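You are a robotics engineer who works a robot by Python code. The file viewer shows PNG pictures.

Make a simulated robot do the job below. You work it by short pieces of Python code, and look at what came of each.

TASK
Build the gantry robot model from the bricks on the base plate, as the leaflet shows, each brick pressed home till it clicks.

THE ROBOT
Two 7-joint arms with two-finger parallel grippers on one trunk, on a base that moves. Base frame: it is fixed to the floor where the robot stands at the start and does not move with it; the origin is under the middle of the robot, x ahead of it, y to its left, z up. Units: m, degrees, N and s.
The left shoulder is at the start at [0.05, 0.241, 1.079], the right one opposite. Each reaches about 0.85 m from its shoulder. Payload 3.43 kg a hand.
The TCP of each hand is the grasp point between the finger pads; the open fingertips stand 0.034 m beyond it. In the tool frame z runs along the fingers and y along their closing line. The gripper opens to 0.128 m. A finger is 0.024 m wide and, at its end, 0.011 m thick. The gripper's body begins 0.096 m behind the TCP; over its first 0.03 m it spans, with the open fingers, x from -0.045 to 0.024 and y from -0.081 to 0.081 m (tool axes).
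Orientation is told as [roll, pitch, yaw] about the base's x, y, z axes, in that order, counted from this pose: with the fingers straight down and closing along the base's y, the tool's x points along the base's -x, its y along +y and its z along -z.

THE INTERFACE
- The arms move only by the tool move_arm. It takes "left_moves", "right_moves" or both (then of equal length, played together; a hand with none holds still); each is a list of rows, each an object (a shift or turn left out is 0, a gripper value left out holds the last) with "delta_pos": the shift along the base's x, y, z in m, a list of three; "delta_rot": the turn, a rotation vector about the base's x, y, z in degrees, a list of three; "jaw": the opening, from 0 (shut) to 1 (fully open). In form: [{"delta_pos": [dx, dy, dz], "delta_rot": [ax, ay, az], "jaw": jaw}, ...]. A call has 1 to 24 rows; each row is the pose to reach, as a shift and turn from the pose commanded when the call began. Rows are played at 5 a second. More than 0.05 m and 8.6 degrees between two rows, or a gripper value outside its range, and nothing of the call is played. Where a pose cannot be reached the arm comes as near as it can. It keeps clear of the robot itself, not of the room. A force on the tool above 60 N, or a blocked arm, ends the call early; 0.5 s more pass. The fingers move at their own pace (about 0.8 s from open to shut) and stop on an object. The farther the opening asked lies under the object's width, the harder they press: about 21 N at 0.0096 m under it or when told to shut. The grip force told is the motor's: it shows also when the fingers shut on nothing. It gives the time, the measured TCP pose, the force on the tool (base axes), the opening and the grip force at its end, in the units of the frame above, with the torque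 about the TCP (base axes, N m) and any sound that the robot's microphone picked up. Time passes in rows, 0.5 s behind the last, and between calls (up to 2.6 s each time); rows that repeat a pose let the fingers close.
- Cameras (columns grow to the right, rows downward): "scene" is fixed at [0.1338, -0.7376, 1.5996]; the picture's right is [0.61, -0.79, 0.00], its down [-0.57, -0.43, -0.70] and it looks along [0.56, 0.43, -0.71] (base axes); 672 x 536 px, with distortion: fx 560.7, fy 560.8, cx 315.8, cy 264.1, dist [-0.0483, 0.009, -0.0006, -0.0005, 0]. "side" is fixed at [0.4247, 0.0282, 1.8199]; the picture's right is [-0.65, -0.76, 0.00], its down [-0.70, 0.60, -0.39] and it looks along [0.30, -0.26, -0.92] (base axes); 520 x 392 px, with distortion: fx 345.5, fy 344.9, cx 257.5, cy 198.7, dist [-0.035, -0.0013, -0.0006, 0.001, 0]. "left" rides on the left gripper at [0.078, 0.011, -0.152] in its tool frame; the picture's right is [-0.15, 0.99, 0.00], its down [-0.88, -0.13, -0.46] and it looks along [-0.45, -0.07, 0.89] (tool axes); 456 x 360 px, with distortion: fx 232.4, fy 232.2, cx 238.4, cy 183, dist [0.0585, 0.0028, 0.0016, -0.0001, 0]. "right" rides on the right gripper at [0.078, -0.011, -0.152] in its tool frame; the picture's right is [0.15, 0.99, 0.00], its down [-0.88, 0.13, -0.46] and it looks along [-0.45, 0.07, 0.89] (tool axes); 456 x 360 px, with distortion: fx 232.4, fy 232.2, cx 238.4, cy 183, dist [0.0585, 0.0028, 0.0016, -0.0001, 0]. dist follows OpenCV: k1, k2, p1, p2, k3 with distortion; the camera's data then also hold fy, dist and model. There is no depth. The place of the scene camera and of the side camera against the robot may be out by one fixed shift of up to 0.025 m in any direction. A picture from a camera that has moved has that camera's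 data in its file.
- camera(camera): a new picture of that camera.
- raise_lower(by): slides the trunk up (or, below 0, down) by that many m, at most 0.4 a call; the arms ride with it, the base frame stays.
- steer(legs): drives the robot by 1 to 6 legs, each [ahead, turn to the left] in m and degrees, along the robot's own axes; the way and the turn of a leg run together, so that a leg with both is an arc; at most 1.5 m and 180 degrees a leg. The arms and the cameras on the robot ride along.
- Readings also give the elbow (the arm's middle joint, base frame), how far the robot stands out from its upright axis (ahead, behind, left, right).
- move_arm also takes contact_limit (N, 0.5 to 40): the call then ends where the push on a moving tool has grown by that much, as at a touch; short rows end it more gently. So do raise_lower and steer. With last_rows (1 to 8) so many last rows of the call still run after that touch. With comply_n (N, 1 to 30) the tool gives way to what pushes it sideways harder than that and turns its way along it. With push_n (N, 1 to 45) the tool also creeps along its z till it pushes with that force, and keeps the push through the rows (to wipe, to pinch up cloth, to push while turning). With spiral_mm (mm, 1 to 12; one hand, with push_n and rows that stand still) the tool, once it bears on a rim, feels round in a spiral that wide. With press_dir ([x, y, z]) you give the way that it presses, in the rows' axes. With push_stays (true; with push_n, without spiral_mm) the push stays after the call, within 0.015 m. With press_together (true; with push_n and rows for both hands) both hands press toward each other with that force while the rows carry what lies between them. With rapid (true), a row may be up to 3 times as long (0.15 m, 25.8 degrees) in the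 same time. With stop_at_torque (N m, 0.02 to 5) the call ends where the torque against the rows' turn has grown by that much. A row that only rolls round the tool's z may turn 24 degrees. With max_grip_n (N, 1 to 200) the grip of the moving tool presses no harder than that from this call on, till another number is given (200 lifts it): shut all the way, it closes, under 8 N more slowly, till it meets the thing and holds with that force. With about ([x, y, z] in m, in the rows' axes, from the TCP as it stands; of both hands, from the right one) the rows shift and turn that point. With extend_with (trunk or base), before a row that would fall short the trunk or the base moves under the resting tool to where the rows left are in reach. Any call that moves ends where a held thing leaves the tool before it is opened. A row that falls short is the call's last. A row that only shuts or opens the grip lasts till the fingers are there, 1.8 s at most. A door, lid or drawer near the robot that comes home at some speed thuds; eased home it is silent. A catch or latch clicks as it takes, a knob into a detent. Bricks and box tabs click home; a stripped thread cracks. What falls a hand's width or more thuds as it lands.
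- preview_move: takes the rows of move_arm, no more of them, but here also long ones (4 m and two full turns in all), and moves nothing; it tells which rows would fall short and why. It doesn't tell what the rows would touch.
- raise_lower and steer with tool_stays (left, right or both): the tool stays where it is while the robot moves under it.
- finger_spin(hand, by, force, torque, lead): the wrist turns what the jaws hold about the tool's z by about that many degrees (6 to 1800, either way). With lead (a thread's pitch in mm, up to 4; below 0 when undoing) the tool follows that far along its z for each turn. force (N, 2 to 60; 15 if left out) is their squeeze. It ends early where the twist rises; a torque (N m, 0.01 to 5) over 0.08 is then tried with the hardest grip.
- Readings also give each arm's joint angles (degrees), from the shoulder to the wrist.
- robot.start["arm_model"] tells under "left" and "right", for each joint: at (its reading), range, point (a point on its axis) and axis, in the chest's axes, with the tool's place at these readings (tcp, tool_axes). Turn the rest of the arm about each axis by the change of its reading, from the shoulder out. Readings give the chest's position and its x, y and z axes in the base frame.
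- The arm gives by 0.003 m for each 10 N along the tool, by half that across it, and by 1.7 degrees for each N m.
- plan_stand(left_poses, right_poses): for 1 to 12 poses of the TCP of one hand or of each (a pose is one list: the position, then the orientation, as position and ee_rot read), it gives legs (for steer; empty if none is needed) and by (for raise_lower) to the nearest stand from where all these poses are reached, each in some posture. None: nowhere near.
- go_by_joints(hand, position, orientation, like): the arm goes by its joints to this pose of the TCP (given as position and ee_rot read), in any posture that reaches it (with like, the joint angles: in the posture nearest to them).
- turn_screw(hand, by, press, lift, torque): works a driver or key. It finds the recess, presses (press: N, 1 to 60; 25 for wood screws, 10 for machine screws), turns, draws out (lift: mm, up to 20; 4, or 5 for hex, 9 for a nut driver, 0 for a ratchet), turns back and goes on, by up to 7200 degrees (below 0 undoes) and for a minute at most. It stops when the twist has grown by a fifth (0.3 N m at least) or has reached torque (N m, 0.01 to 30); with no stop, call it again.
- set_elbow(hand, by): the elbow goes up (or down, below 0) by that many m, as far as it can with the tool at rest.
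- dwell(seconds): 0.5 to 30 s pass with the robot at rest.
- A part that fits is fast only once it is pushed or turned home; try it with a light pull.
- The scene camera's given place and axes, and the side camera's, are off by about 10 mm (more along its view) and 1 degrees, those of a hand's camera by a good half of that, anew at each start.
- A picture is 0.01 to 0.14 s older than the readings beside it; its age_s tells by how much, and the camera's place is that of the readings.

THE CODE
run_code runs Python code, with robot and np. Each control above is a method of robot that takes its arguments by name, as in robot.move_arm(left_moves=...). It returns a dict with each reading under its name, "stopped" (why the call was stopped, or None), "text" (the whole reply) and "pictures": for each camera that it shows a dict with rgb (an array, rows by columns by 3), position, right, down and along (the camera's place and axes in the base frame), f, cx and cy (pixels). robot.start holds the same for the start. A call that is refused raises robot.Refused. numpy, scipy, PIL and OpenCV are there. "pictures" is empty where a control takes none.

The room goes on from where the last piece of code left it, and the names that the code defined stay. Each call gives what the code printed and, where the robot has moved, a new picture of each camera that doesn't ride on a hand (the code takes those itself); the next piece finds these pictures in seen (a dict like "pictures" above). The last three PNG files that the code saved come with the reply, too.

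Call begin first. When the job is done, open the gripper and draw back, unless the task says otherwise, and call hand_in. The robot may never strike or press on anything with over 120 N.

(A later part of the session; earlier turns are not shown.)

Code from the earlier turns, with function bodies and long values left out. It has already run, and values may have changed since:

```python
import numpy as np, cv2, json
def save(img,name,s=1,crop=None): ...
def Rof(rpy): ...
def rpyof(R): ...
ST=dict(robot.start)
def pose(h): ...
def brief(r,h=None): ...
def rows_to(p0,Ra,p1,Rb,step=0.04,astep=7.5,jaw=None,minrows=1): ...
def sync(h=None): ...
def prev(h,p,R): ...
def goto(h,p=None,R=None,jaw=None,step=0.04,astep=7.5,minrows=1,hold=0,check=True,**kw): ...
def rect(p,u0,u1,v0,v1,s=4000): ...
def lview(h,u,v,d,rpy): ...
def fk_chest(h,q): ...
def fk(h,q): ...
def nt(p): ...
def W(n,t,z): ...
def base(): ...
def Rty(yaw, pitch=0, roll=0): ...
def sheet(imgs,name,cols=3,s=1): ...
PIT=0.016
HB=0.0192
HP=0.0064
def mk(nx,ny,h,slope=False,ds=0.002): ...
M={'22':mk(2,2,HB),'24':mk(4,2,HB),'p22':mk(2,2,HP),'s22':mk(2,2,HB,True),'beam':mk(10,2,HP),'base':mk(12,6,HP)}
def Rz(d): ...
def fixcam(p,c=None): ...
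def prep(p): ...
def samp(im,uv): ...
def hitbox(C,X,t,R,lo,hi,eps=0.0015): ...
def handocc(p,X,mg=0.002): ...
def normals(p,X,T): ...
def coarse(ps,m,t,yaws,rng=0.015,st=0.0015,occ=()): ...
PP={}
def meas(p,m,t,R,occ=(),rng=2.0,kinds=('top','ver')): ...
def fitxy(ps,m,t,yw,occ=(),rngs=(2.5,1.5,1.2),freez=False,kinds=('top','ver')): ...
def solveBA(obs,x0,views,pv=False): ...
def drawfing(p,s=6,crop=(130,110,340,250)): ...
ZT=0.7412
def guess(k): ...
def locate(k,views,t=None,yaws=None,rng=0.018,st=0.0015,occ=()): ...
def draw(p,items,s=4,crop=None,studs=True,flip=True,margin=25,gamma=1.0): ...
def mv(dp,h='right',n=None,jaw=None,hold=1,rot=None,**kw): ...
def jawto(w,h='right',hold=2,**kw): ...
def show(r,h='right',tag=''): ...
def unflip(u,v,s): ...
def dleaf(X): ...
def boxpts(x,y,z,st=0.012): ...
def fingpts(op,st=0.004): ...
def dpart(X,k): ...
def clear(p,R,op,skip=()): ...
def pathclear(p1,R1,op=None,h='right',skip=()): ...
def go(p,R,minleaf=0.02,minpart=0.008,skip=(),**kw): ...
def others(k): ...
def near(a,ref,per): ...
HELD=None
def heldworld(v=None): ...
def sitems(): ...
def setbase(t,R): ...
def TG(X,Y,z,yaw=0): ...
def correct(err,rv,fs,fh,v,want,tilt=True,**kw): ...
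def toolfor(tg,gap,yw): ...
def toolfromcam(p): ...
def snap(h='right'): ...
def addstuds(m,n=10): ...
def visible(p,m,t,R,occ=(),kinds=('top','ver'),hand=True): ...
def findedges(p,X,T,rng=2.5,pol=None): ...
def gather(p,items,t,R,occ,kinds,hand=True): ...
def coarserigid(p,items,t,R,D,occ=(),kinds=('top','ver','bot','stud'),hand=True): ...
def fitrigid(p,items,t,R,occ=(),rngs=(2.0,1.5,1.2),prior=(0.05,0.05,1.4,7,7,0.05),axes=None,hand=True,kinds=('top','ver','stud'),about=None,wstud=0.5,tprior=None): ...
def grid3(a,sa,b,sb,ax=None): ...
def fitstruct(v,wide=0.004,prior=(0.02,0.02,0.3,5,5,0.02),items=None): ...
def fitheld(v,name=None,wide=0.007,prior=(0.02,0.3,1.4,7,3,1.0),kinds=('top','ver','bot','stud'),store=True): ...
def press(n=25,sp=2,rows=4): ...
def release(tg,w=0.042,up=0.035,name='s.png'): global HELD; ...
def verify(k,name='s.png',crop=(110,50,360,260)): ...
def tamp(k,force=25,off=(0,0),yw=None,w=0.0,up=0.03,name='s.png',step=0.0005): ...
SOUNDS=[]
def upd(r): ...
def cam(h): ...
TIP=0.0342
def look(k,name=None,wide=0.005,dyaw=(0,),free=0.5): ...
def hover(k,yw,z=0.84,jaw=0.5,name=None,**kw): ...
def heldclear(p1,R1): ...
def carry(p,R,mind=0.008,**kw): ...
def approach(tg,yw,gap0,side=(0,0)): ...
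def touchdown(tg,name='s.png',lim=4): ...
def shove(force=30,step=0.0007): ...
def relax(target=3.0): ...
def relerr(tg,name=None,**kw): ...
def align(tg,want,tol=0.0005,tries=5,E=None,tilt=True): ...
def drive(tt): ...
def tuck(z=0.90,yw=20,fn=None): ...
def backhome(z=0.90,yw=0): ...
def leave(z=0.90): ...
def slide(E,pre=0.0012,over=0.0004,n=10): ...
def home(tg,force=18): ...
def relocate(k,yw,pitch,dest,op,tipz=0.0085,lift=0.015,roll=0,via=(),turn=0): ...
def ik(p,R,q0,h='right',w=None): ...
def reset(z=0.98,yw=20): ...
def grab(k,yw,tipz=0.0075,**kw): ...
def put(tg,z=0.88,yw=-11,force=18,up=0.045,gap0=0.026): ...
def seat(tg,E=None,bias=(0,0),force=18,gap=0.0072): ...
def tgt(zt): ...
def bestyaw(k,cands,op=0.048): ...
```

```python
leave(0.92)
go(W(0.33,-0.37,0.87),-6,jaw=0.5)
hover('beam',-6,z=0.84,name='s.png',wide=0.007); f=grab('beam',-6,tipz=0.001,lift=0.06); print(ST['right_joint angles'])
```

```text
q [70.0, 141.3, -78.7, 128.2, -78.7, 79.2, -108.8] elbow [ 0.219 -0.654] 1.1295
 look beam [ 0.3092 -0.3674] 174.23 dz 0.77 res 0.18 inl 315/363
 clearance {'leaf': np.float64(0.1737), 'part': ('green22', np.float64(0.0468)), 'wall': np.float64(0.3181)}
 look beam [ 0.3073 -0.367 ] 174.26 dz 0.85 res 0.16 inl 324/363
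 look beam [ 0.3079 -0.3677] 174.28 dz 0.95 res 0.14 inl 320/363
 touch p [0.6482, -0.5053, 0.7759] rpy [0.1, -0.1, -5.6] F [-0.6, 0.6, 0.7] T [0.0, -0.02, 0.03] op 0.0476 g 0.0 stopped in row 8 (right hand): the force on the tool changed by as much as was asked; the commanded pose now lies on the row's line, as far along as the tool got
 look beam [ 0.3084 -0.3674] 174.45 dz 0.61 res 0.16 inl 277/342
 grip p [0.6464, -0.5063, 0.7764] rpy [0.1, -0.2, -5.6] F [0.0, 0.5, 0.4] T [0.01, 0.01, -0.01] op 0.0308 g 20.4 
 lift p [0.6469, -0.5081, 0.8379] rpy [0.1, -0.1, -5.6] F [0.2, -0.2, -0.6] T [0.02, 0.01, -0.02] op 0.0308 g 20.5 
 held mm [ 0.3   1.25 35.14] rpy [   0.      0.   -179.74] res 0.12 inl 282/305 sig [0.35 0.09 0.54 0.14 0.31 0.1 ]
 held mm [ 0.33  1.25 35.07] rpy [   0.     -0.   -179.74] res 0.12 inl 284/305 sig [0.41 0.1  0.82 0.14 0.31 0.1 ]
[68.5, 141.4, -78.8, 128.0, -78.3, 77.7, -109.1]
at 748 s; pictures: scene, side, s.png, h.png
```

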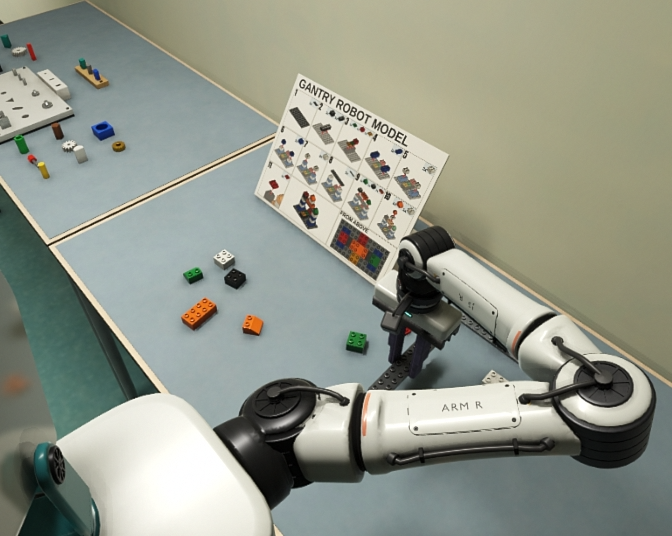

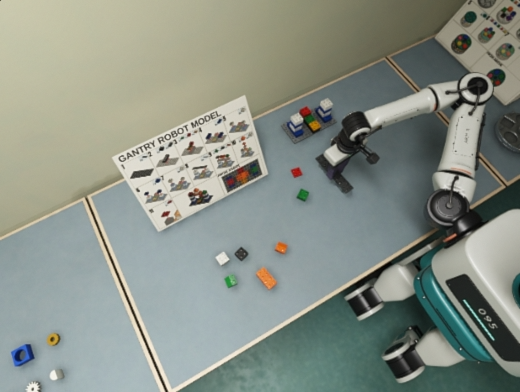

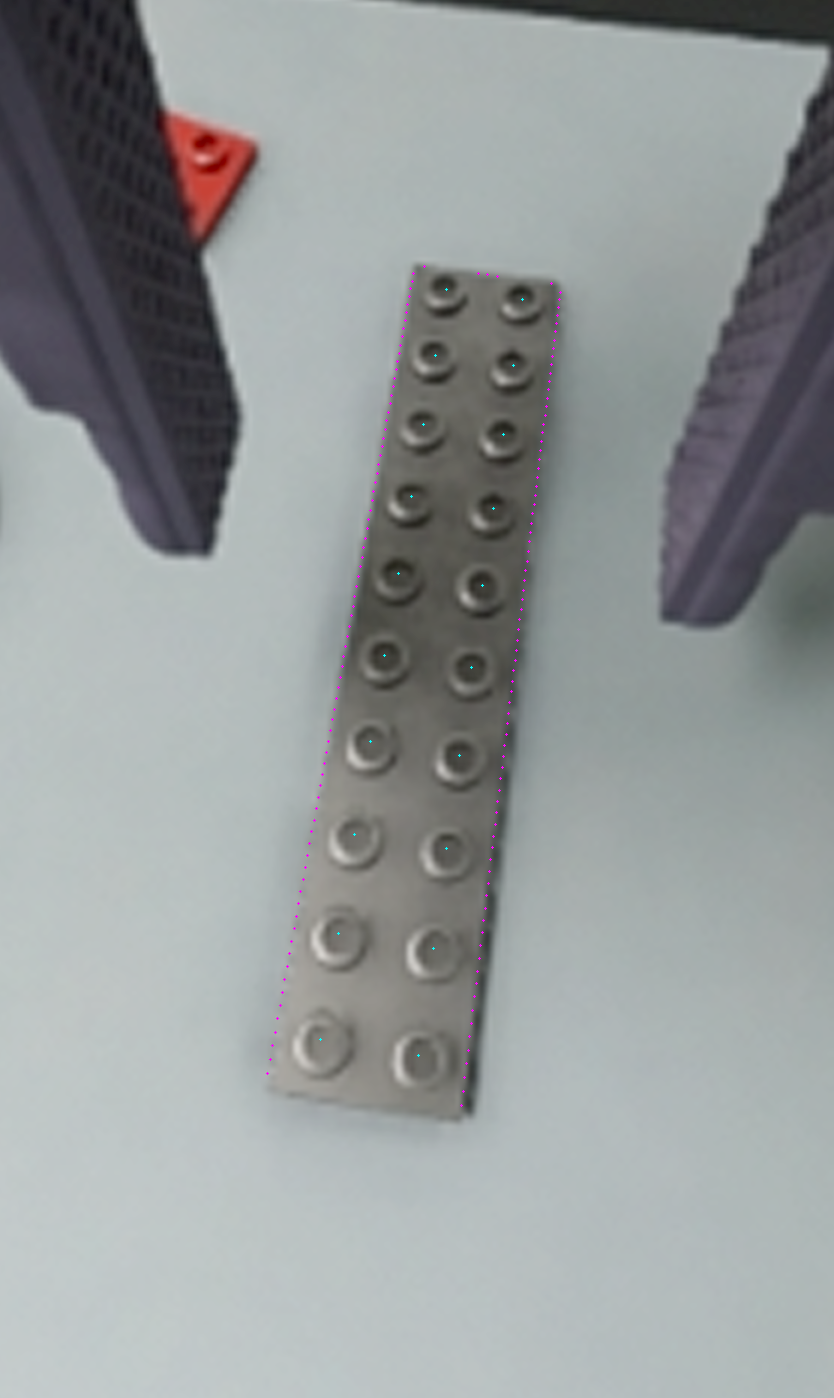

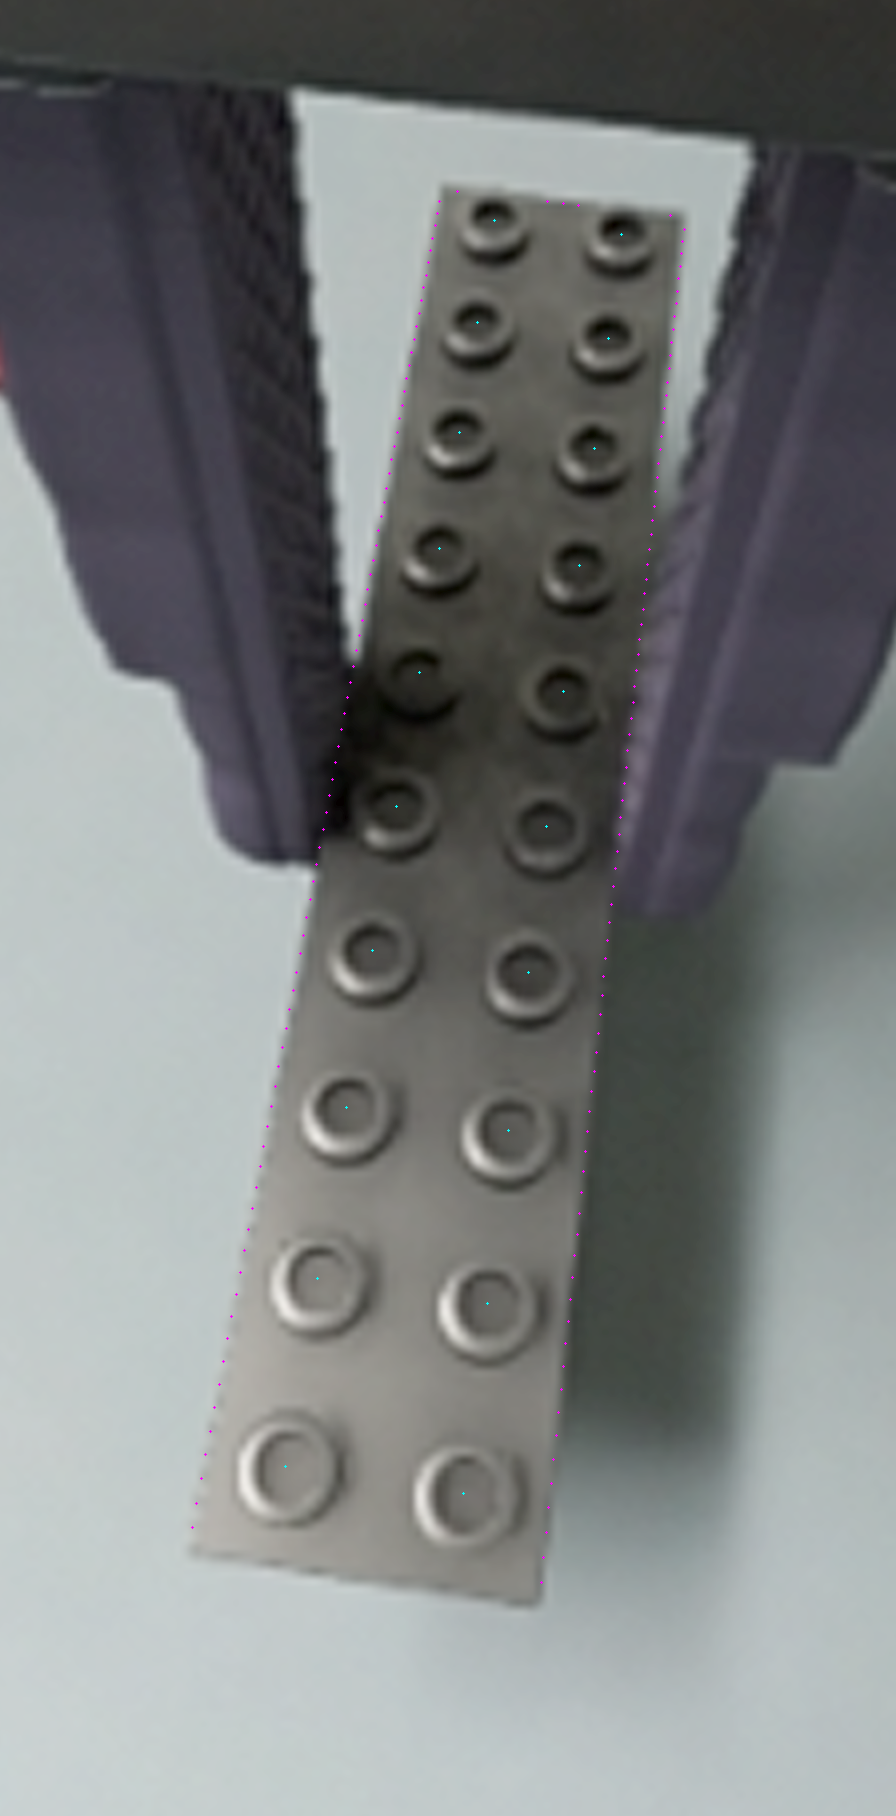

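```python
HELD['t'][2]=0.0343; HELD['R']=HELD['R']@Rz(0.26)
carry(W(0.36,-0.42,0.90),-50); carry(W(0.42,-0.437,0.91),-100); carry(W(0.54,-0.437,0.91),-100)
tg=TG(0,0,4*HB,0)
E=approach(tg,-100,0.024)
def align2(tg,want,E=None,tries=5,tol=0.0005,ytol=0.25):
    want=np.array(want,float)
    for i in range(tries+1):
        if E is None: E=relerr(tg)
        e=E[0]-want
        if (abs(e[:2]).max()<tol and abs(e[2])<0.0012 and abs(E[1][2])<ytol and abs(E[1][1])<0.35) or i==tries: return E
        w=want.copy(); w[:2]+=np.where(abs(e[:2])<0.0015,0.4*e[:2],0)
        r=correct(E[0],E[1]*np.where(abs(E[1])<0.6,0.6,1),*E[2:],w,contact_limit=3.5)
        if r['stopped']: show(r,tag=' ALIGN TOUCH'); return relerr(tg)
        E=None
E=align2(tg,[0,0,0.0072],E); E=touchdown(tg)
save(draw(E[4],[(M['beam'],E[3]['t'],E[3]['R'])],s=4,crop=(110,20,360,270),gamma=0.75),'s.png')
```

```text
q [65.4, 123.7, -76.1, 64.5, -74.9, 89.5, -59.1]
 err [ 0.6  -3.31 24.64] rot [ 0.06  0.12 -0.07] | held [ 0.6  1.2 34.7] 0.14 293/304 | struct [ 0.5524 -0.4384] -100.0 dz -0.5 0.15 426/474
 err [ 0.7   0.26 17.85] rot [-0.05  0.18 -0.06] | held [ 0.6  1.2 34.6] 0.14 295/303 | struct [ 0.5517 -0.4355] -100.0 dz -0.1 0.14 417/480
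 err [1.71 0.84 8.84] rot [ 0.07  0.5  -0.04] | held [ 0.7  1.1 34.3] 0.15 288/302 | struct [ 0.5529 -0.4367] -99.9 dz -0.5 0.16 450/511
 err [-0.7   0.44  7.01] rot [-0.38 -0.26 -0.11] | held [ 0.6  1.2 34.5] 0.13 294/302 | struct [ 0.5527 -0.4377] -99.9 dz -0.2 0.15 449/506
 err [-0.51  0.28  6.74] rot [ 0.41 -0.21 -0.13] | held [ 0.6  1.2 34.6] 0.12 289/302 | struct [ 0.5528 -0.437 ] -99.9 dz 0.5 0.14 430/501
 err [ 0.03 -0.39  7.19] rot [0.03 0.14 0.39] | held [ 0.6  1.2 34.5] 0.13 292/302 | struct [ 0.5525 -0.436 ] -100.0 dz 0.0 0.16 420/482
 err [0.27 0.79 7.91] rot [-0.18 -0.07  0.02] | held [ 0.6  1.2 34.4] 0.13 290/302 | struct [ 0.552  -0.4361] -99.9 dz 0.2 0.14 424/487
 err [-0.05  0.19  7.  ] rot [-0.22 -0.06 -0.03] | held [ 0.6  1.2 34.5] 0.13 289/302 | struct [ 0.552 -0.436] -100.0 dz 0.5 0.16 415/482
 down p [0.8693, -0.6207, 0.864] rpy [-0.2, -0.2, -100.2] F [0.0, 0.3, 0.3] T [0.01, -0.04, 0.01] op 0.0308 g 21.0 stopped in row 7 (right hand): the force on the tool changed by as much as was asked; the commanded pose now lies on the row's line, as far along as the tool got
 err [ 0.49 -0.65  5.42] rot [-0.15 -0.14 -0.01] | held [ 0.6  1.2 34.6] 0.13 293/302 | struct [ 0.5519 -0.436 ] -100.0 dz -0.5 0.14 431/486
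at 763 s; pictures: scene, side, s.png
```

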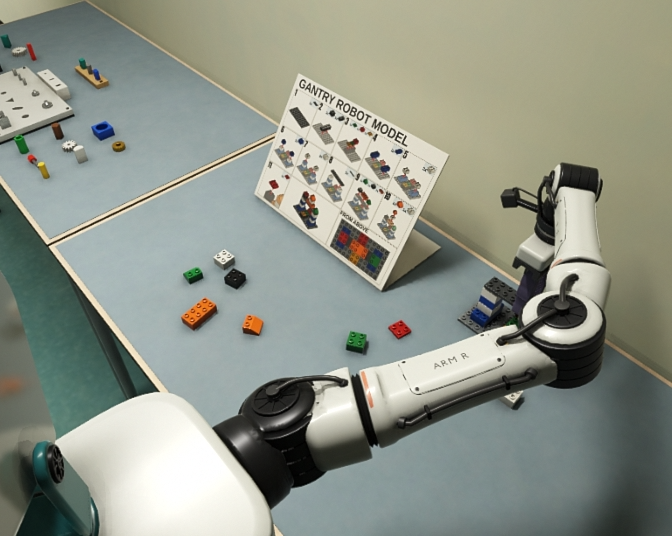

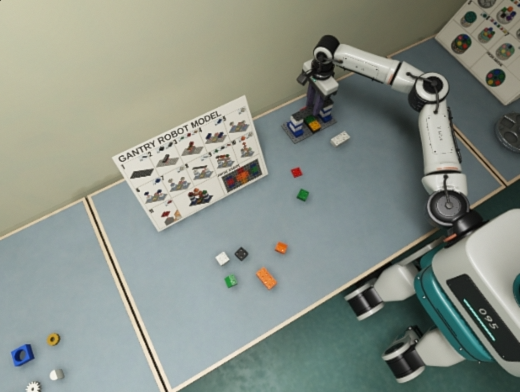

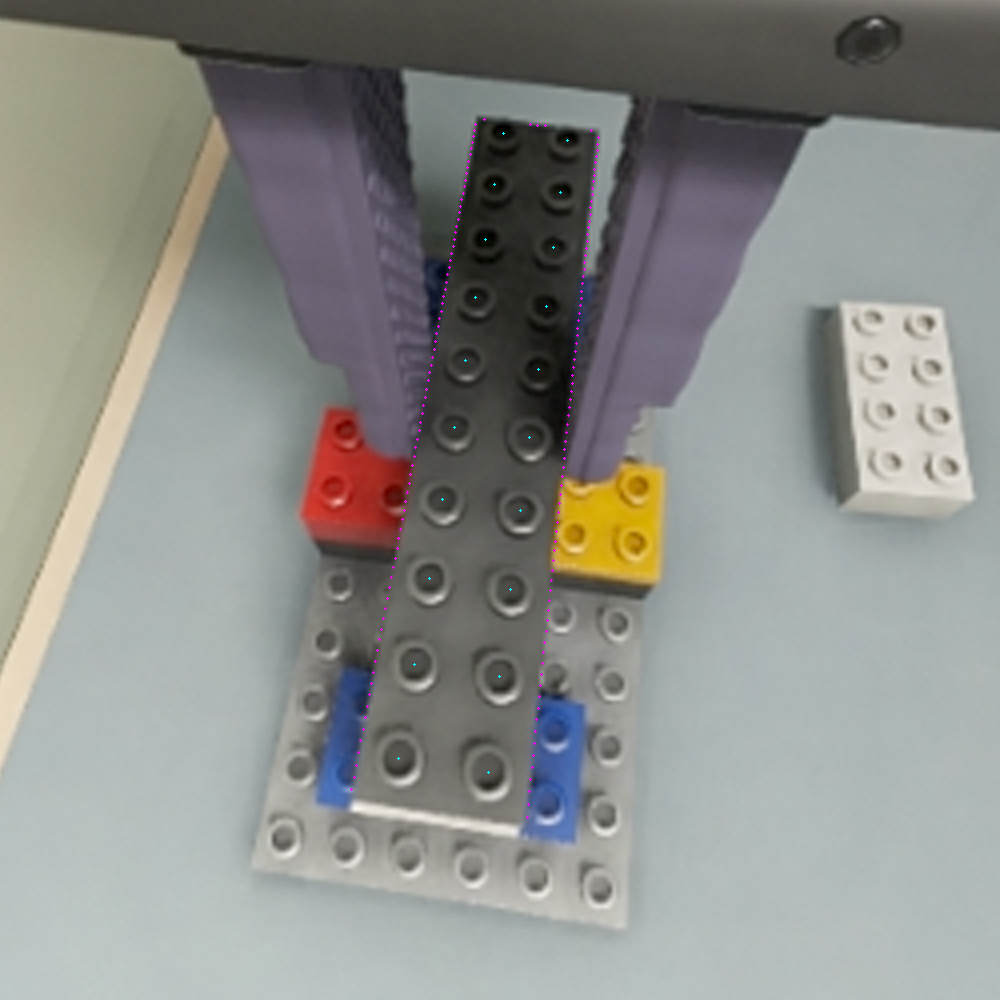

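```python
HELD['t'][2]=0.0352; E=relerr(tg,hw=0.003)
slide(E); E=relerr(tg); E=touchdown(tg)
save(draw(E[4],[(M['beam'],E[3]['t'],E[3]['R'])],s=4,crop=(110,20,360,270),gamma=0.75),'s.png')
```

```text
err [ 0.67 -0.62  4.81] rot [-0.15 -0.15 -0.02] | held [ 0.4  1.2 35.1] 0.13 291/305 | struct [ 0.5519 -0.436 ] -100.0 dz -0.4 0.14 428/486
 slide p [0.8708, -0.6196, 0.8624] rpy [-0.3, -0.2, -100.2] F [-1.4, -1.0, 3.0] T [0.02, 0.03, 0.02] op 0.0308 g 20.2 
 err [-0.5   0.07  4.06] rot [-0.22 -0.25 -0.01] | held [ 0.4  1.2 35.1] 0.14 286/305 | struct [ 0.553 -0.438] -99.9 dz 1.5 0.15 443/506
 down p [0.8708, -0.6196, 0.8622] rpy [-0.2, -0.1, -100.2] F [0.0, -1.0, -0.6] T [-0.07, -0.04, 0.03] op 0.0308 g 20.7 stopped in row 4 (right hand): the force on the tool changed by as much as was asked; the commanded pose now lies on the row's line, as far along as the tool got
 err [-0.35  0.14  3.87] rot [-0.2  -0.11 -0.01] | held [ 0.4  1.2 35.1] 0.13 288/305 | struct [ 0.5516 -0.4376] -100.0 dz 0.6 0.14 444/504
at 767 s; pictures: scene, side, s.png
```

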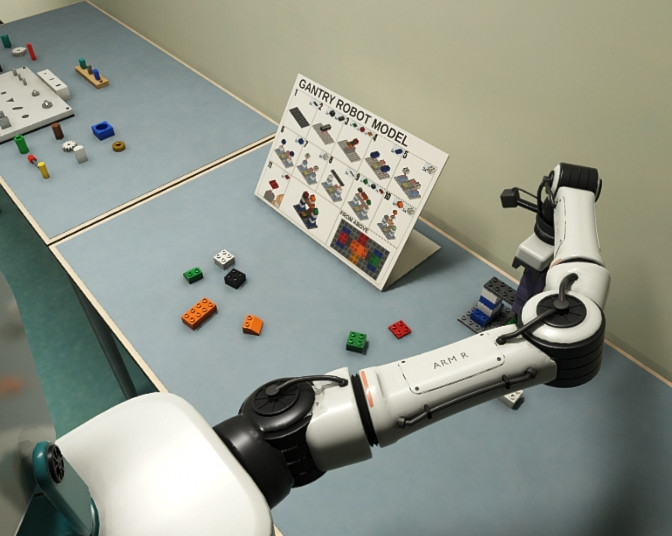

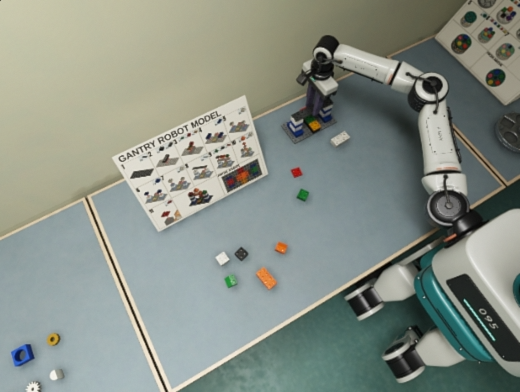

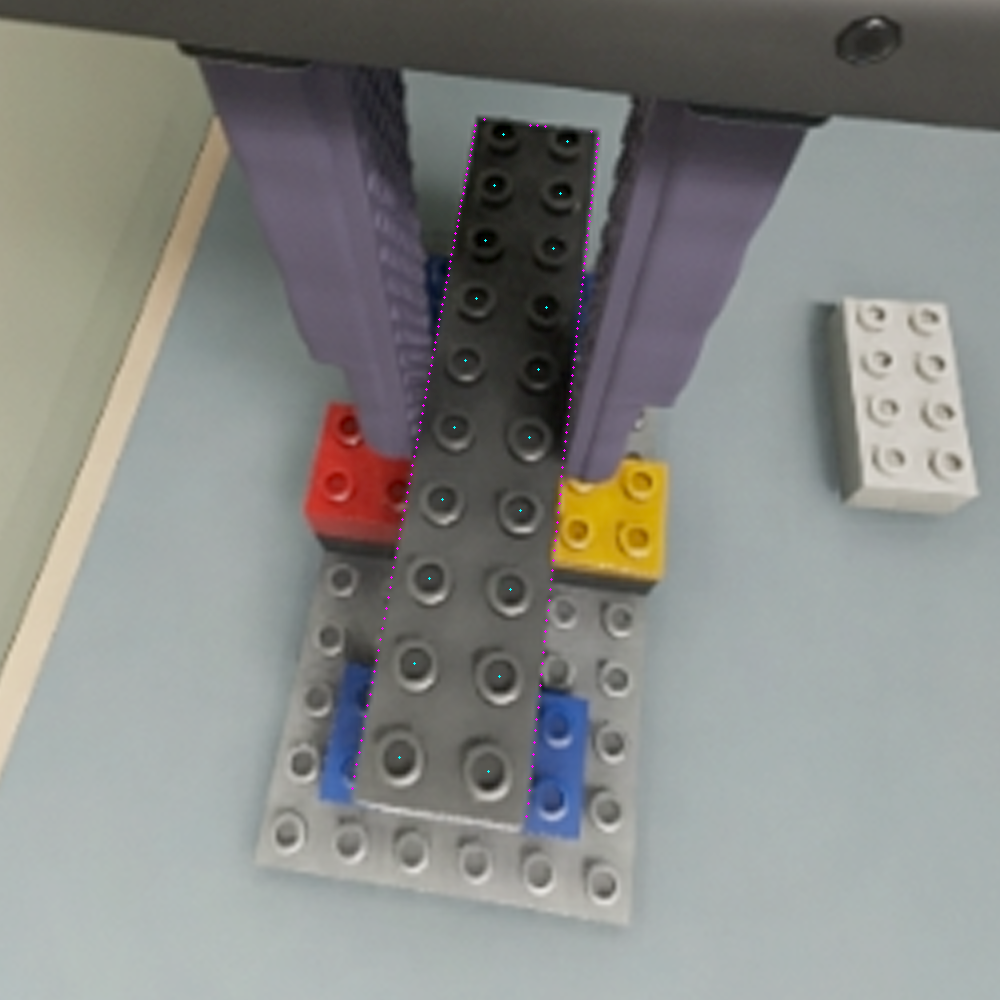

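```python
n0=len(SOUNDS); r=shove(27); relax(); E=relerr(tg,hw=0.004); print(SOUNDS[n0:])
fitheld(E[4],prior=(0.02,0.1,0.05,7,0.3,1.0),store=False,wide=0.003)
save(draw(E[4],[(M['beam'],E[3]['t'],E[3]['R'])],s=4,crop=(110,20,360,270),gamma=0.75),'s.png')
```

```text
###  771.8 heard: click
 shove p [0.8699, -0.619, 0.8556] rpy [0.3, 0.1, -100.2] F [1.2, -0.7, 20.6] T [-0.02, -0.04, 0.1] op 0.031 g 20.9 heard: click
  relax [-0.1, -1.2, 9.2] 0.8556
  relax [-2.4, -1.9, 5.1] 0.8556
  relax [-2.1, -1.7, 2.4] 0.8557
 err [ 0.19  0.32 -3.08] rot [-0.02  0.16 -0.03] | held [-0.2  1.3 34.2] 0.33 204/299 | struct [ 0.5519 -0.4361] -100.1 dz -0.8 0.17 490/579
[(771.8, 'heard: click')]
 held mm [ 0.47  1.18 30.79] rpy [   0.      0.4  -179.83] res 0.13 inl 281/292 sig [0.44 0.1  0.85 0.14 0.82 0.11]
at 774 s; pictures: scene, side, s.png
```

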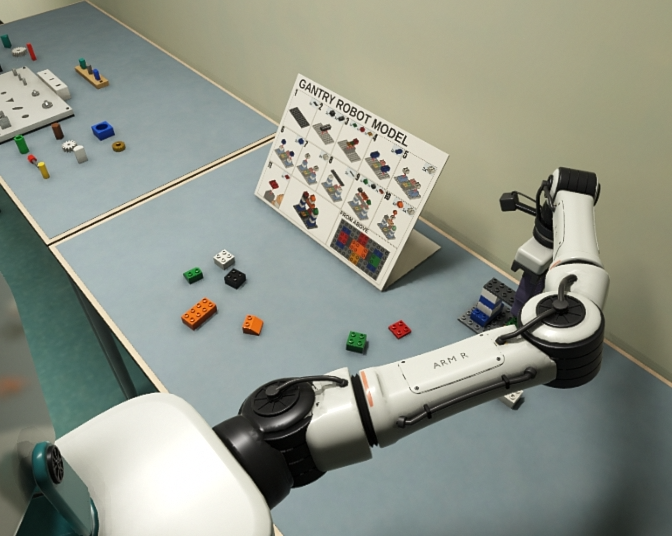

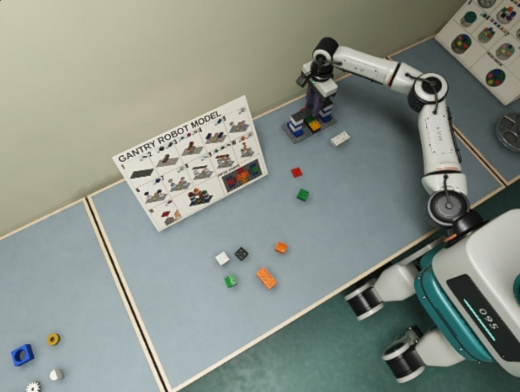

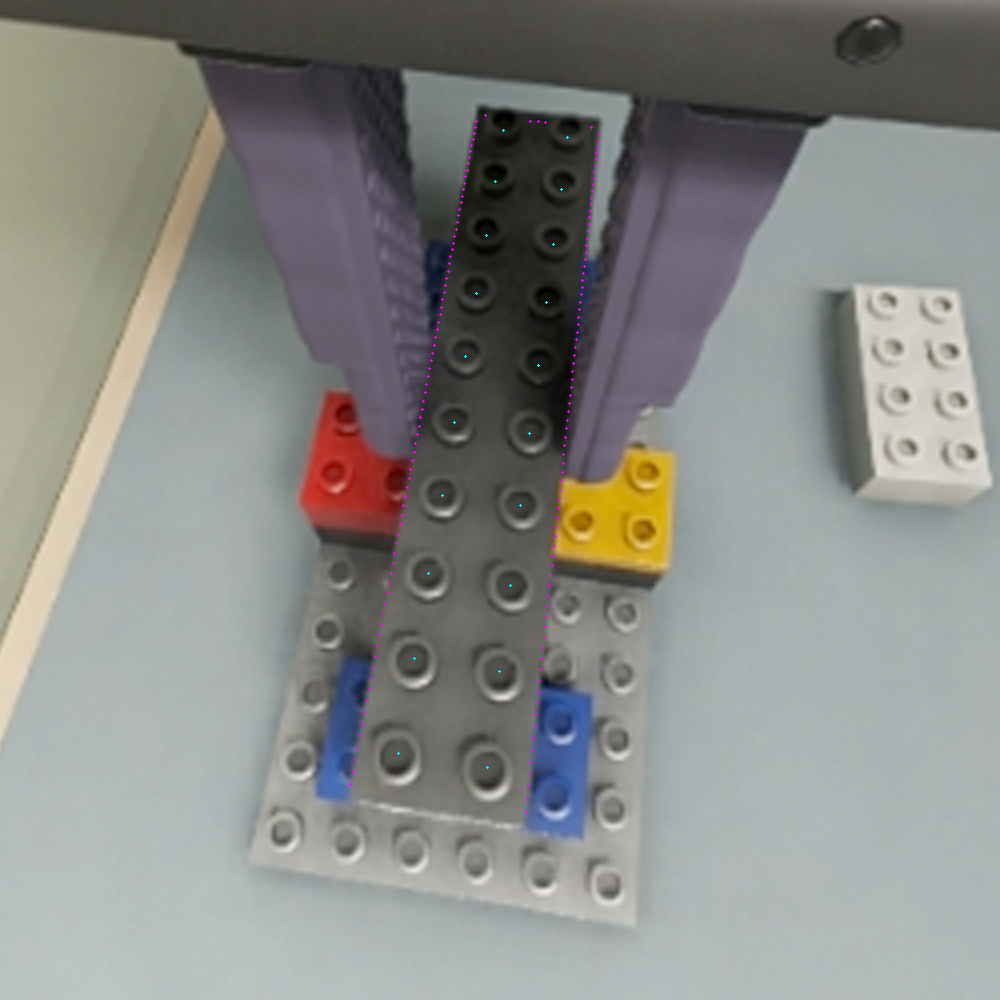

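```python
v=release(tg,w=0.044,up=0.035)
for X in(4,-4):
    print('end',X); print(tamp('beam',24,off=(X*PIT,0),yw=-100,step=0.0006))
r=jawto(0.09); p=pose('right')[0]; go(W(0.55,-0.437,0.92),-100); v=verify('beam',crop=(110,20,360,270))
```

```text
open p [0.871, -0.6197, 0.8548] rpy [0.0, 0.0, -100.2] F [0.3, -0.2, 0.5] T [0.02, -0.04, 0.02] op 0.0444 g 0.1 
 up p [0.8716, -0.6183, 0.8889] rpy [0.0, 0.0, -100.2] F [0.1, 1.0, 0.5] T [-0.01, -0.01, -0.03] op 0.0444 g 0.0 
 struct [ 0.5522 -0.4369] yaw -99.89 dz -0.62 tilt -0.19 0.17 res 0.16 inl 890/990 sig [0.14 0.12 0.41 0.13 0.1  0.08]
 seat beam dx dy dz [-0.1   0.03  0.11] rot [ 0.   -0.03 -0.01] res 0.12 inl 349/363
end 4
 struct [ 0.5514 -0.4363] yaw -100.05 dz 0.54 tilt -0.19 0.11 res 0.16 inl 788/924 sig [0.11 0.13 0.46 0.13 0.09 0.08]
 touch p [0.8591, -0.682, 0.8692] rpy [0.0, 0.0, -100.3] F [-0.2, -0.7, -0.2] T [0.03, -0.04, -0.01] op 0.0 g 15.3 stopped in row 7 (right hand): the force on the tool changed by as much as was asked; the commanded pose now lies on the row's line, as far along as the tool got
 tamp p [0.8597, -0.6826, 0.8679] rpy [0.1, 0.1, -100.3] F [0.1, 0.1, 4.7] T [0.02, -0.01, 0.01] op 0.0 g 15.3 stopped in row 21 (right hand): the force on the tool changed by as much as was asked; the commanded pose now lies on the row's line, as far along as the tool got
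 up p [0.8574, -0.6816, 0.8974] rpy [0.0, 0.1, -100.3] F [-0.2, 0.3, 0.2] T [0.0, -0.04, 0.01] op 0.0 g 15.7 
False
end -4
 struct [ 0.5525 -0.4371] yaw -99.99 dz 1.55 tilt -0.06 0.04 res 0.16 inl 430/508 sig [0.27 0.23 0.92 0.14 0.14 0.2 ]
 touch p [0.8845, -0.5572, 0.8699] rpy [-0.1, 0.0, -99.7] F [-0.7, 0.0, 0.9] T [0.0, 0.0, 0.0] op 0.0 g 15.5 stopped in row 9 (right hand): the force on the tool changed by as much as was asked; the commanded pose now lies on the row's line, as far along as the tool got
 tamp p [0.8852, -0.5562, 0.8698] rpy [-0.1, 0.0, -99.7] F [-0.3, 1.3, 4.0] T [0.02, 0.03, 0.05] op 0.0 g 15.7 stopped in row 21 (right hand): the force on the tool changed by as much as was asked; the commanded pose now lies on the row's line, as far along as the tool got
 up p [0.8825, -0.5569, 0.8987] rpy [-0.1, 0.0, -99.7] F [0.0, -0.3, 0.6] T [0.01, 0.03, 0.01] op 0.0 g 15.3 
False
 struct [ 0.5519 -0.4372] yaw -100.06 dz 0.18 tilt -0.21 0.19 res 0.16 inl 1020/1216 sig [0.13 0.12 0.42 0.13 0.1  0.08]
 seat beam dx dy dz [-0.12  0.03  0.06] rot [ 0.   -0.02 -0.02] res 0.14 inl 348/363
at 803 s; pictures: scene, side, s.png
```

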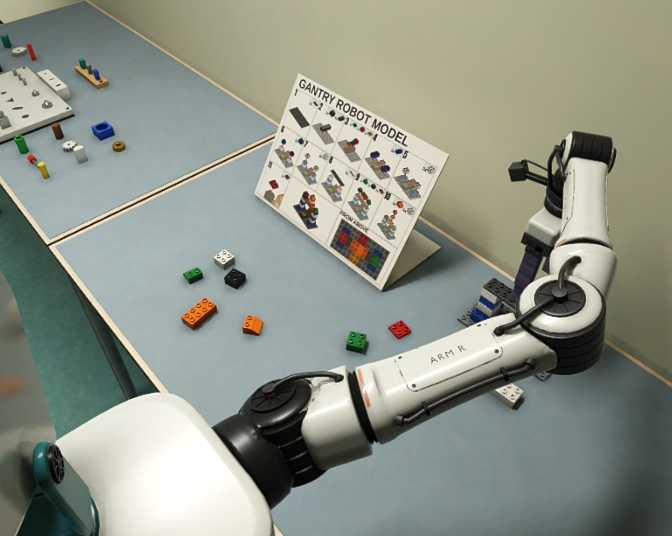

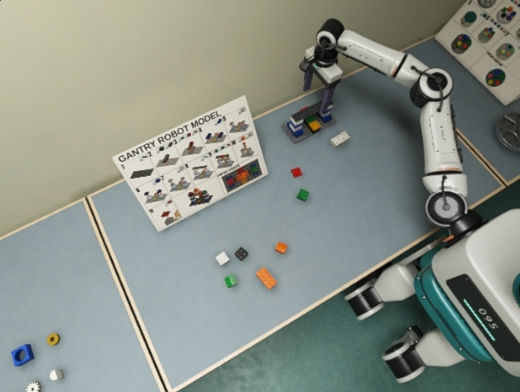

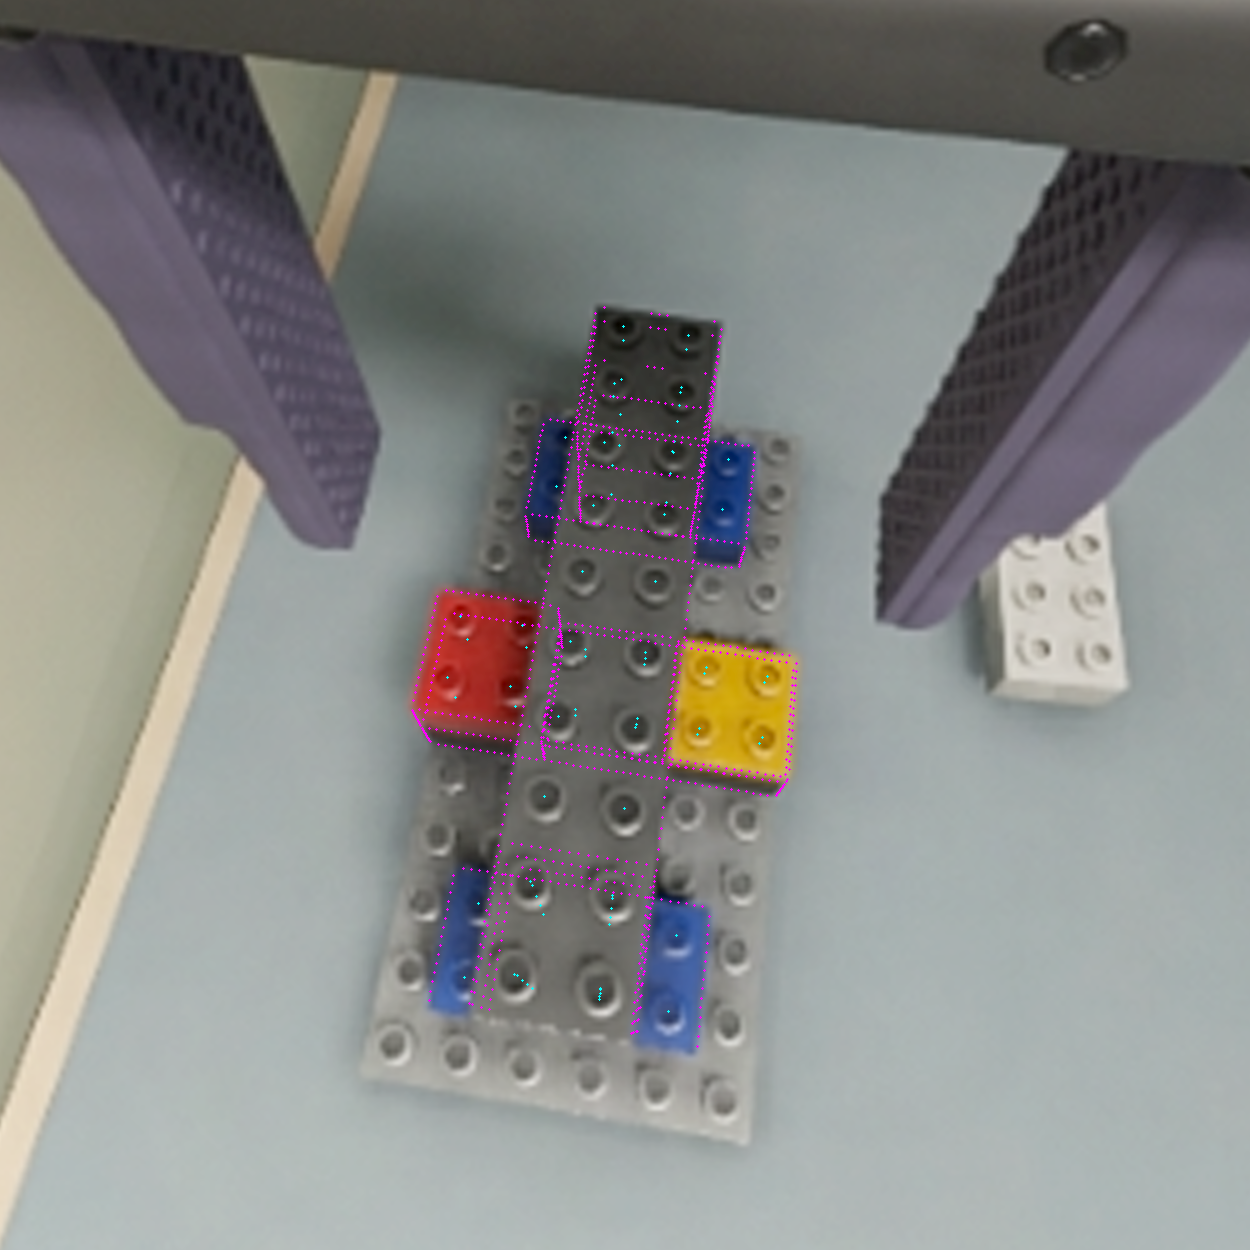

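```python
ZB=4*HB+HP
go(W(0.40,-0.40,0.93),-80,jaw=0.5); bestyaw('blackA',(-85,5))
go(W(0.26,-0.15,0.89),-60); go(W(0.235,0.0,0.87),-80)
hover('blackA',-85,z=0.84); f=grab('blackA',-85,lift=0.08)
carry(W(0.28,-0.20,0.93),-45); carry(W(0.36,-0.36,0.94),-11)
put(TG(-4,0,ZB),z=0.94)
```

```text
blackA [(-85, ('whiteC', np.float64(0.0236)), np.float64(0.1628)), (5, ('whiteC', np.float64(0.001)), np.float64(0.1849))]
 q [72.9, 57.6, -57.1, 73.8, -104.3, 104.7, -5.2] elbow [ 0.271 -0.265] 1.0047
 look blackA [0.2354 0.0246] 5.14 dz -0.14 res 0.15 inl 113/118
 clearance {'leaf': np.float64(0.161), 'part': ('whiteC', np.float64(0.0242)), 'wall': np.float64(0.3555)}
 look blackA [0.2366 0.024 ] 5.2 dz -0.02 res 0.19 inl 105/118
 look blackA [0.2344 0.0248] 5.27 dz -0.08 res 0.20 inl 105/118
 touch p [0.6514, -0.1052, 0.7755] rpy [0.0, 0.1, -84.5] F [0.6, -0.4, 0.2] T [-0.04, 0.02, 0.01] op 0.0479 g 0.1 stopped in row 8 (right hand): the force on the tool changed by as much as was asked; the commanded pose now lies on the row's line, as far along as the tool got
 look blackA [0.2354 0.0251] 5.53 dz -0.08 res 0.24 inl 99/118
 grip p [0.6497, -0.1054, 0.783] rpy [0.1, 0.1, -84.5] F [0.6, -0.1, -0.5] T [-0.01, 0.02, 0.02] op 0.0303 g 21.2 
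 lift p [0.6496, -0.1056, 0.8648] rpy [0.1, 0.2, -84.5] F [-0.4, -0.1, 0.5] T [0.02, -0.02, -0.01] op 0.0303 g 21.1 
 held mm [-0.33  1.2  42.02] rpy [ 0.09 -0.   89.98] res 0.26 inl 75/102 sig [0.32 0.33 0.66 0.14 0.32 0.77]
 held mm [-1.11  1.23 43.95] rpy [ 0.09 -0.   90.  ] res 0.19 inl 70/93 sig [0.7  0.36 1.62 0.14 0.32 0.77]
 q [64.6, 115.0, -66.6, 60.4, -81.0, 95.5, -143.9]
 err [ 2.47  2.29 25.3 ] rot [-0.24 -0.17 -0.07] | held [ 0.1  1.1 41.5] 0.19 83/102 | struct [ 0.5491 -0.4358] -100.1 dz 1.0 0.15 757/907
 err [-1.7  -0.98 19.5 ] rot [-0.34 -0.18 -0.21] | held [ 0.   1.  41.6] 0.18 84/102 | struct [ 0.5485 -0.436 ] -100.1 dz 0.2 0.16 783/929
 err [ 0.28 -0.49 19.74] rot [-0.24 -0.19 -0.15] | held [ 0.1  1.  41.6] 0.16 83/102 | struct [ 0.5509 -0.4365] -100.0 dz 0.9 0.16 781/931
 err [-0.78  0.5   8.37] rot [-0.32 -0.21 -0.17] | held [ 0.1  1.  41.5] 0.16 73/102 | struct [ 0.5489 -0.4358] -100.1 dz -0.1 0.15 810/937
 err [ 0.1  -0.22  7.46] rot [-0.27 -0.19  0.36] | held [ 0.1  1.  41.6] 0.14 79/102 | struct [ 0.5486 -0.4366] -100.1 dz 0.8 0.15 838/961
 down p [0.8799, -0.5582, 0.8767] rpy [-0.2, 0.2, -9.5] F [0.0, -0.8, 0.1] T [0.03, -0.01, -0.02] op 0.0303 g 21.5 stopped in row 11 (right hand): the force on the tool changed by as much as was asked; the commanded pose now lies on the row's line, as far along as the tool got
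 err [ 1.33 -0.65  3.87] rot [-0.32 -0.18  0.38] | held [ 0.1  1.1 41.5] 0.16 75/102 | struct [ 0.5502 -0.4356] -100.1 dz -0.6 0.15 837/947
 not in yet
 slide p [0.8803, -0.5567, 0.8759] rpy [-0.3, 0.2, -9.6] F [-1.8, -1.6, 2.7] T [-0.05, 0.06, -0.02] op 0.0303 g 21.3 
 err [ 0.01 -0.08  2.65] rot [-0.3  -0.31  0.2 ] | held [ 0.1  1.  41.5] 0.14 74/102 | struct [ 0.551  -0.4366] -99.9 dz 1.3 0.15 847/968
 down p [0.8804, -0.5565, 0.8758] rpy [-0.3, 0.2, -9.6] F [-1.9, -0.5, 2.5] T [-0.01, 0.06, -0.05] op 0.0303 g 21.0 stopped in row 5 (right hand): the force on the tool changed by as much as was asked; the commanded pose now lies on the row's line, as far along as the tool got
 err [-0.03 -0.04  2.49] rot [-0.32 -0.34  0.16] | held [ 0.1  1.1 41.6] 0.14 74/102 | struct [ 0.5511 -0.4366] -99.9 dz 1.3 0.15 836/967
   ###  840.1 heard: click
 shove p [0.8815, -0.5559, 0.8733] rpy [-0.1, 0.2, -9.6] F [-2.5, 0.1, 3.5] T [0.03, 0.01, -0.05] op 0.0303 g 21.1 heard: click | stopped in row 20 (right hand): the force on the tool changed by as much as was asked; the commanded pose now lies on the row's line, as far along as the tool got
 err [-0.    0.06 -0.62] rot [-0.27 -0.09  0.17] | held [ 0.   1.1 41.6] 0.13 76/102 | struct [ 0.5487 -0.4351] -99.9 dz 0.3 0.15 842/972
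['heard: click']
 open p [0.8814, -0.5566, 0.8704] rpy [-0.1, 0.2, -9.5] F [0.1, -0.8, -1.1] T [0.01, 0.0, 0.01] op 0.0396 g 0.0 
 up p [0.8816, -0.5573, 0.915] rpy [-0.1, 0.2, -9.5] F [0.2, -0.3, 0.1] T [0.0, 0.03, -0.01] op 0.0396 g 0.1 
 struct [ 0.5501 -0.435 ] yaw -99.79 dz 1.58 tilt -0.01 -0.07 res 0.15 inl 853/1022 sig [0.17 0.15 0.34 0.11 0.13 0.1 ]
 seat blackA dx dy dz [-0.   -0.02 -0.03] rot [-0.01 -0.    0.16] res 0.13 inl 99/118
at 843 s; pictures: scene, side, h.png, s.png
```

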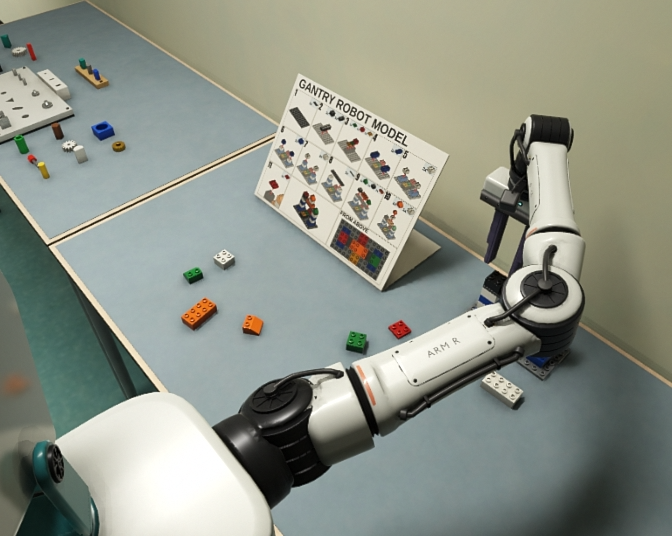

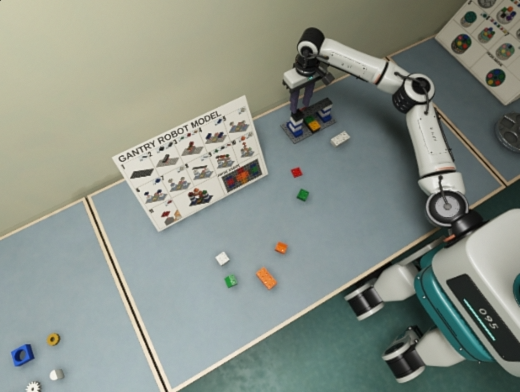

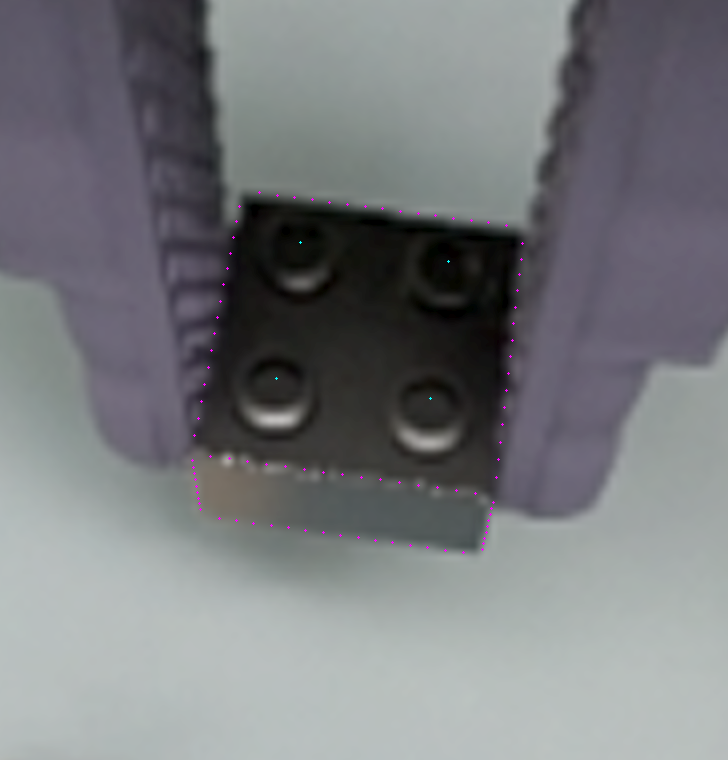

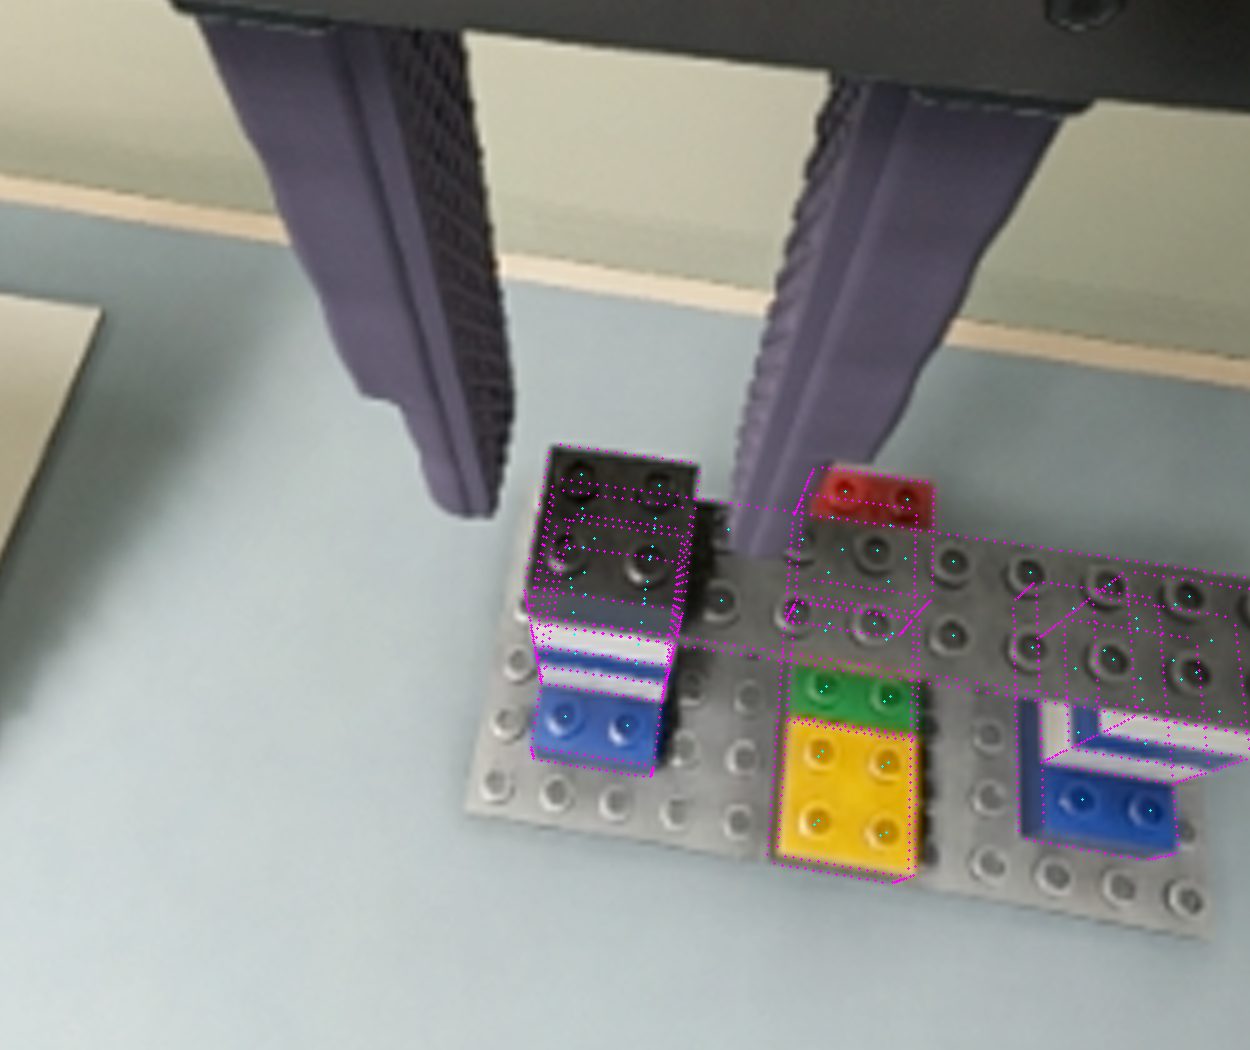

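```python
leave(0.94); tuck(0.92); drive(-0.33)
go(W(0.18,0.06,0.88),60,jaw=0.5)
hover('greenS',74,z=0.84,name='s.png',wide=0.006,dyaw=(-3,0,3)); f=grab('greenS',74,tipz=0.0055,lift=0.08); print(HELD['R'])
```

```text
base [-0.224 -0.332 88.7  ]
 q [61.5, 65.6, -49.4, 102.0, -98.6, 106.2, -145.9] elbow [ 0.298 -0.165] 0.9928
 look greenS [0.1745 0.0923] 73.54 dz 0.02 res 0.10 inl 62/117
 clearance {'leaf': np.float64(0.2186), 'part': ('whiteC', np.float64(0.0088)), 'wall': np.float64(0.4193)}
 look greenS [0.174  0.0952] 73.32 dz 0.13 res 0.18 inl 69/117
 look greenS [0.1745 0.095 ] 73.52 dz 0.17 res 0.13 inl 72/117
 touch p [0.6088, -0.0268, 0.7767] rpy [0.3, -0.3, 73.9] F [0.3, -0.8, -0.2] T [0.0, -0.06, 0.02] op 0.0476 g 0.8 stopped in row 8 (right hand): the force on the tool changed by as much as was asked; the commanded pose now lies on the row's line, as far along as the tool got
 look greenS [0.1722 0.0921] 73.51 dz 0.22 res 0.24 inl 77/117
 grip p [0.6069, -0.0279, 0.782] rpy [0.3, -0.3, 73.9] F [0.2, 0.5, -0.2] T [0.0, 0.04, -0.04] op 0.0307 g 21.2 
 lift p [0.6073, -0.0236, 0.861] rpy [0.3, -0.3, 73.9] F [-0.1, -0.2, 0.4] T [-0.03, -0.03, -0.01] op 0.0307 g 20.8 
 held mm [-0.19  1.28 39.81] rpy [-0.    0.1  -0.17] res 0.14 inl 70/96 sig [0.31 0.3  0.68 0.14 0.32 0.72]
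 held mm [-0.56  1.28 40.75] rpy [-0.    0.1  -0.15] res 0.15 inl 70/96 sig [0.82 0.3  2.17 0.14 0.32 0.72]
[[-1.      0.     -0.0028]
 [ 0.      1.      0.    ]
 [ 0.0028  0.     -1.    ]]
at 863 s; pictures: scene, side, s.png, h.png
```

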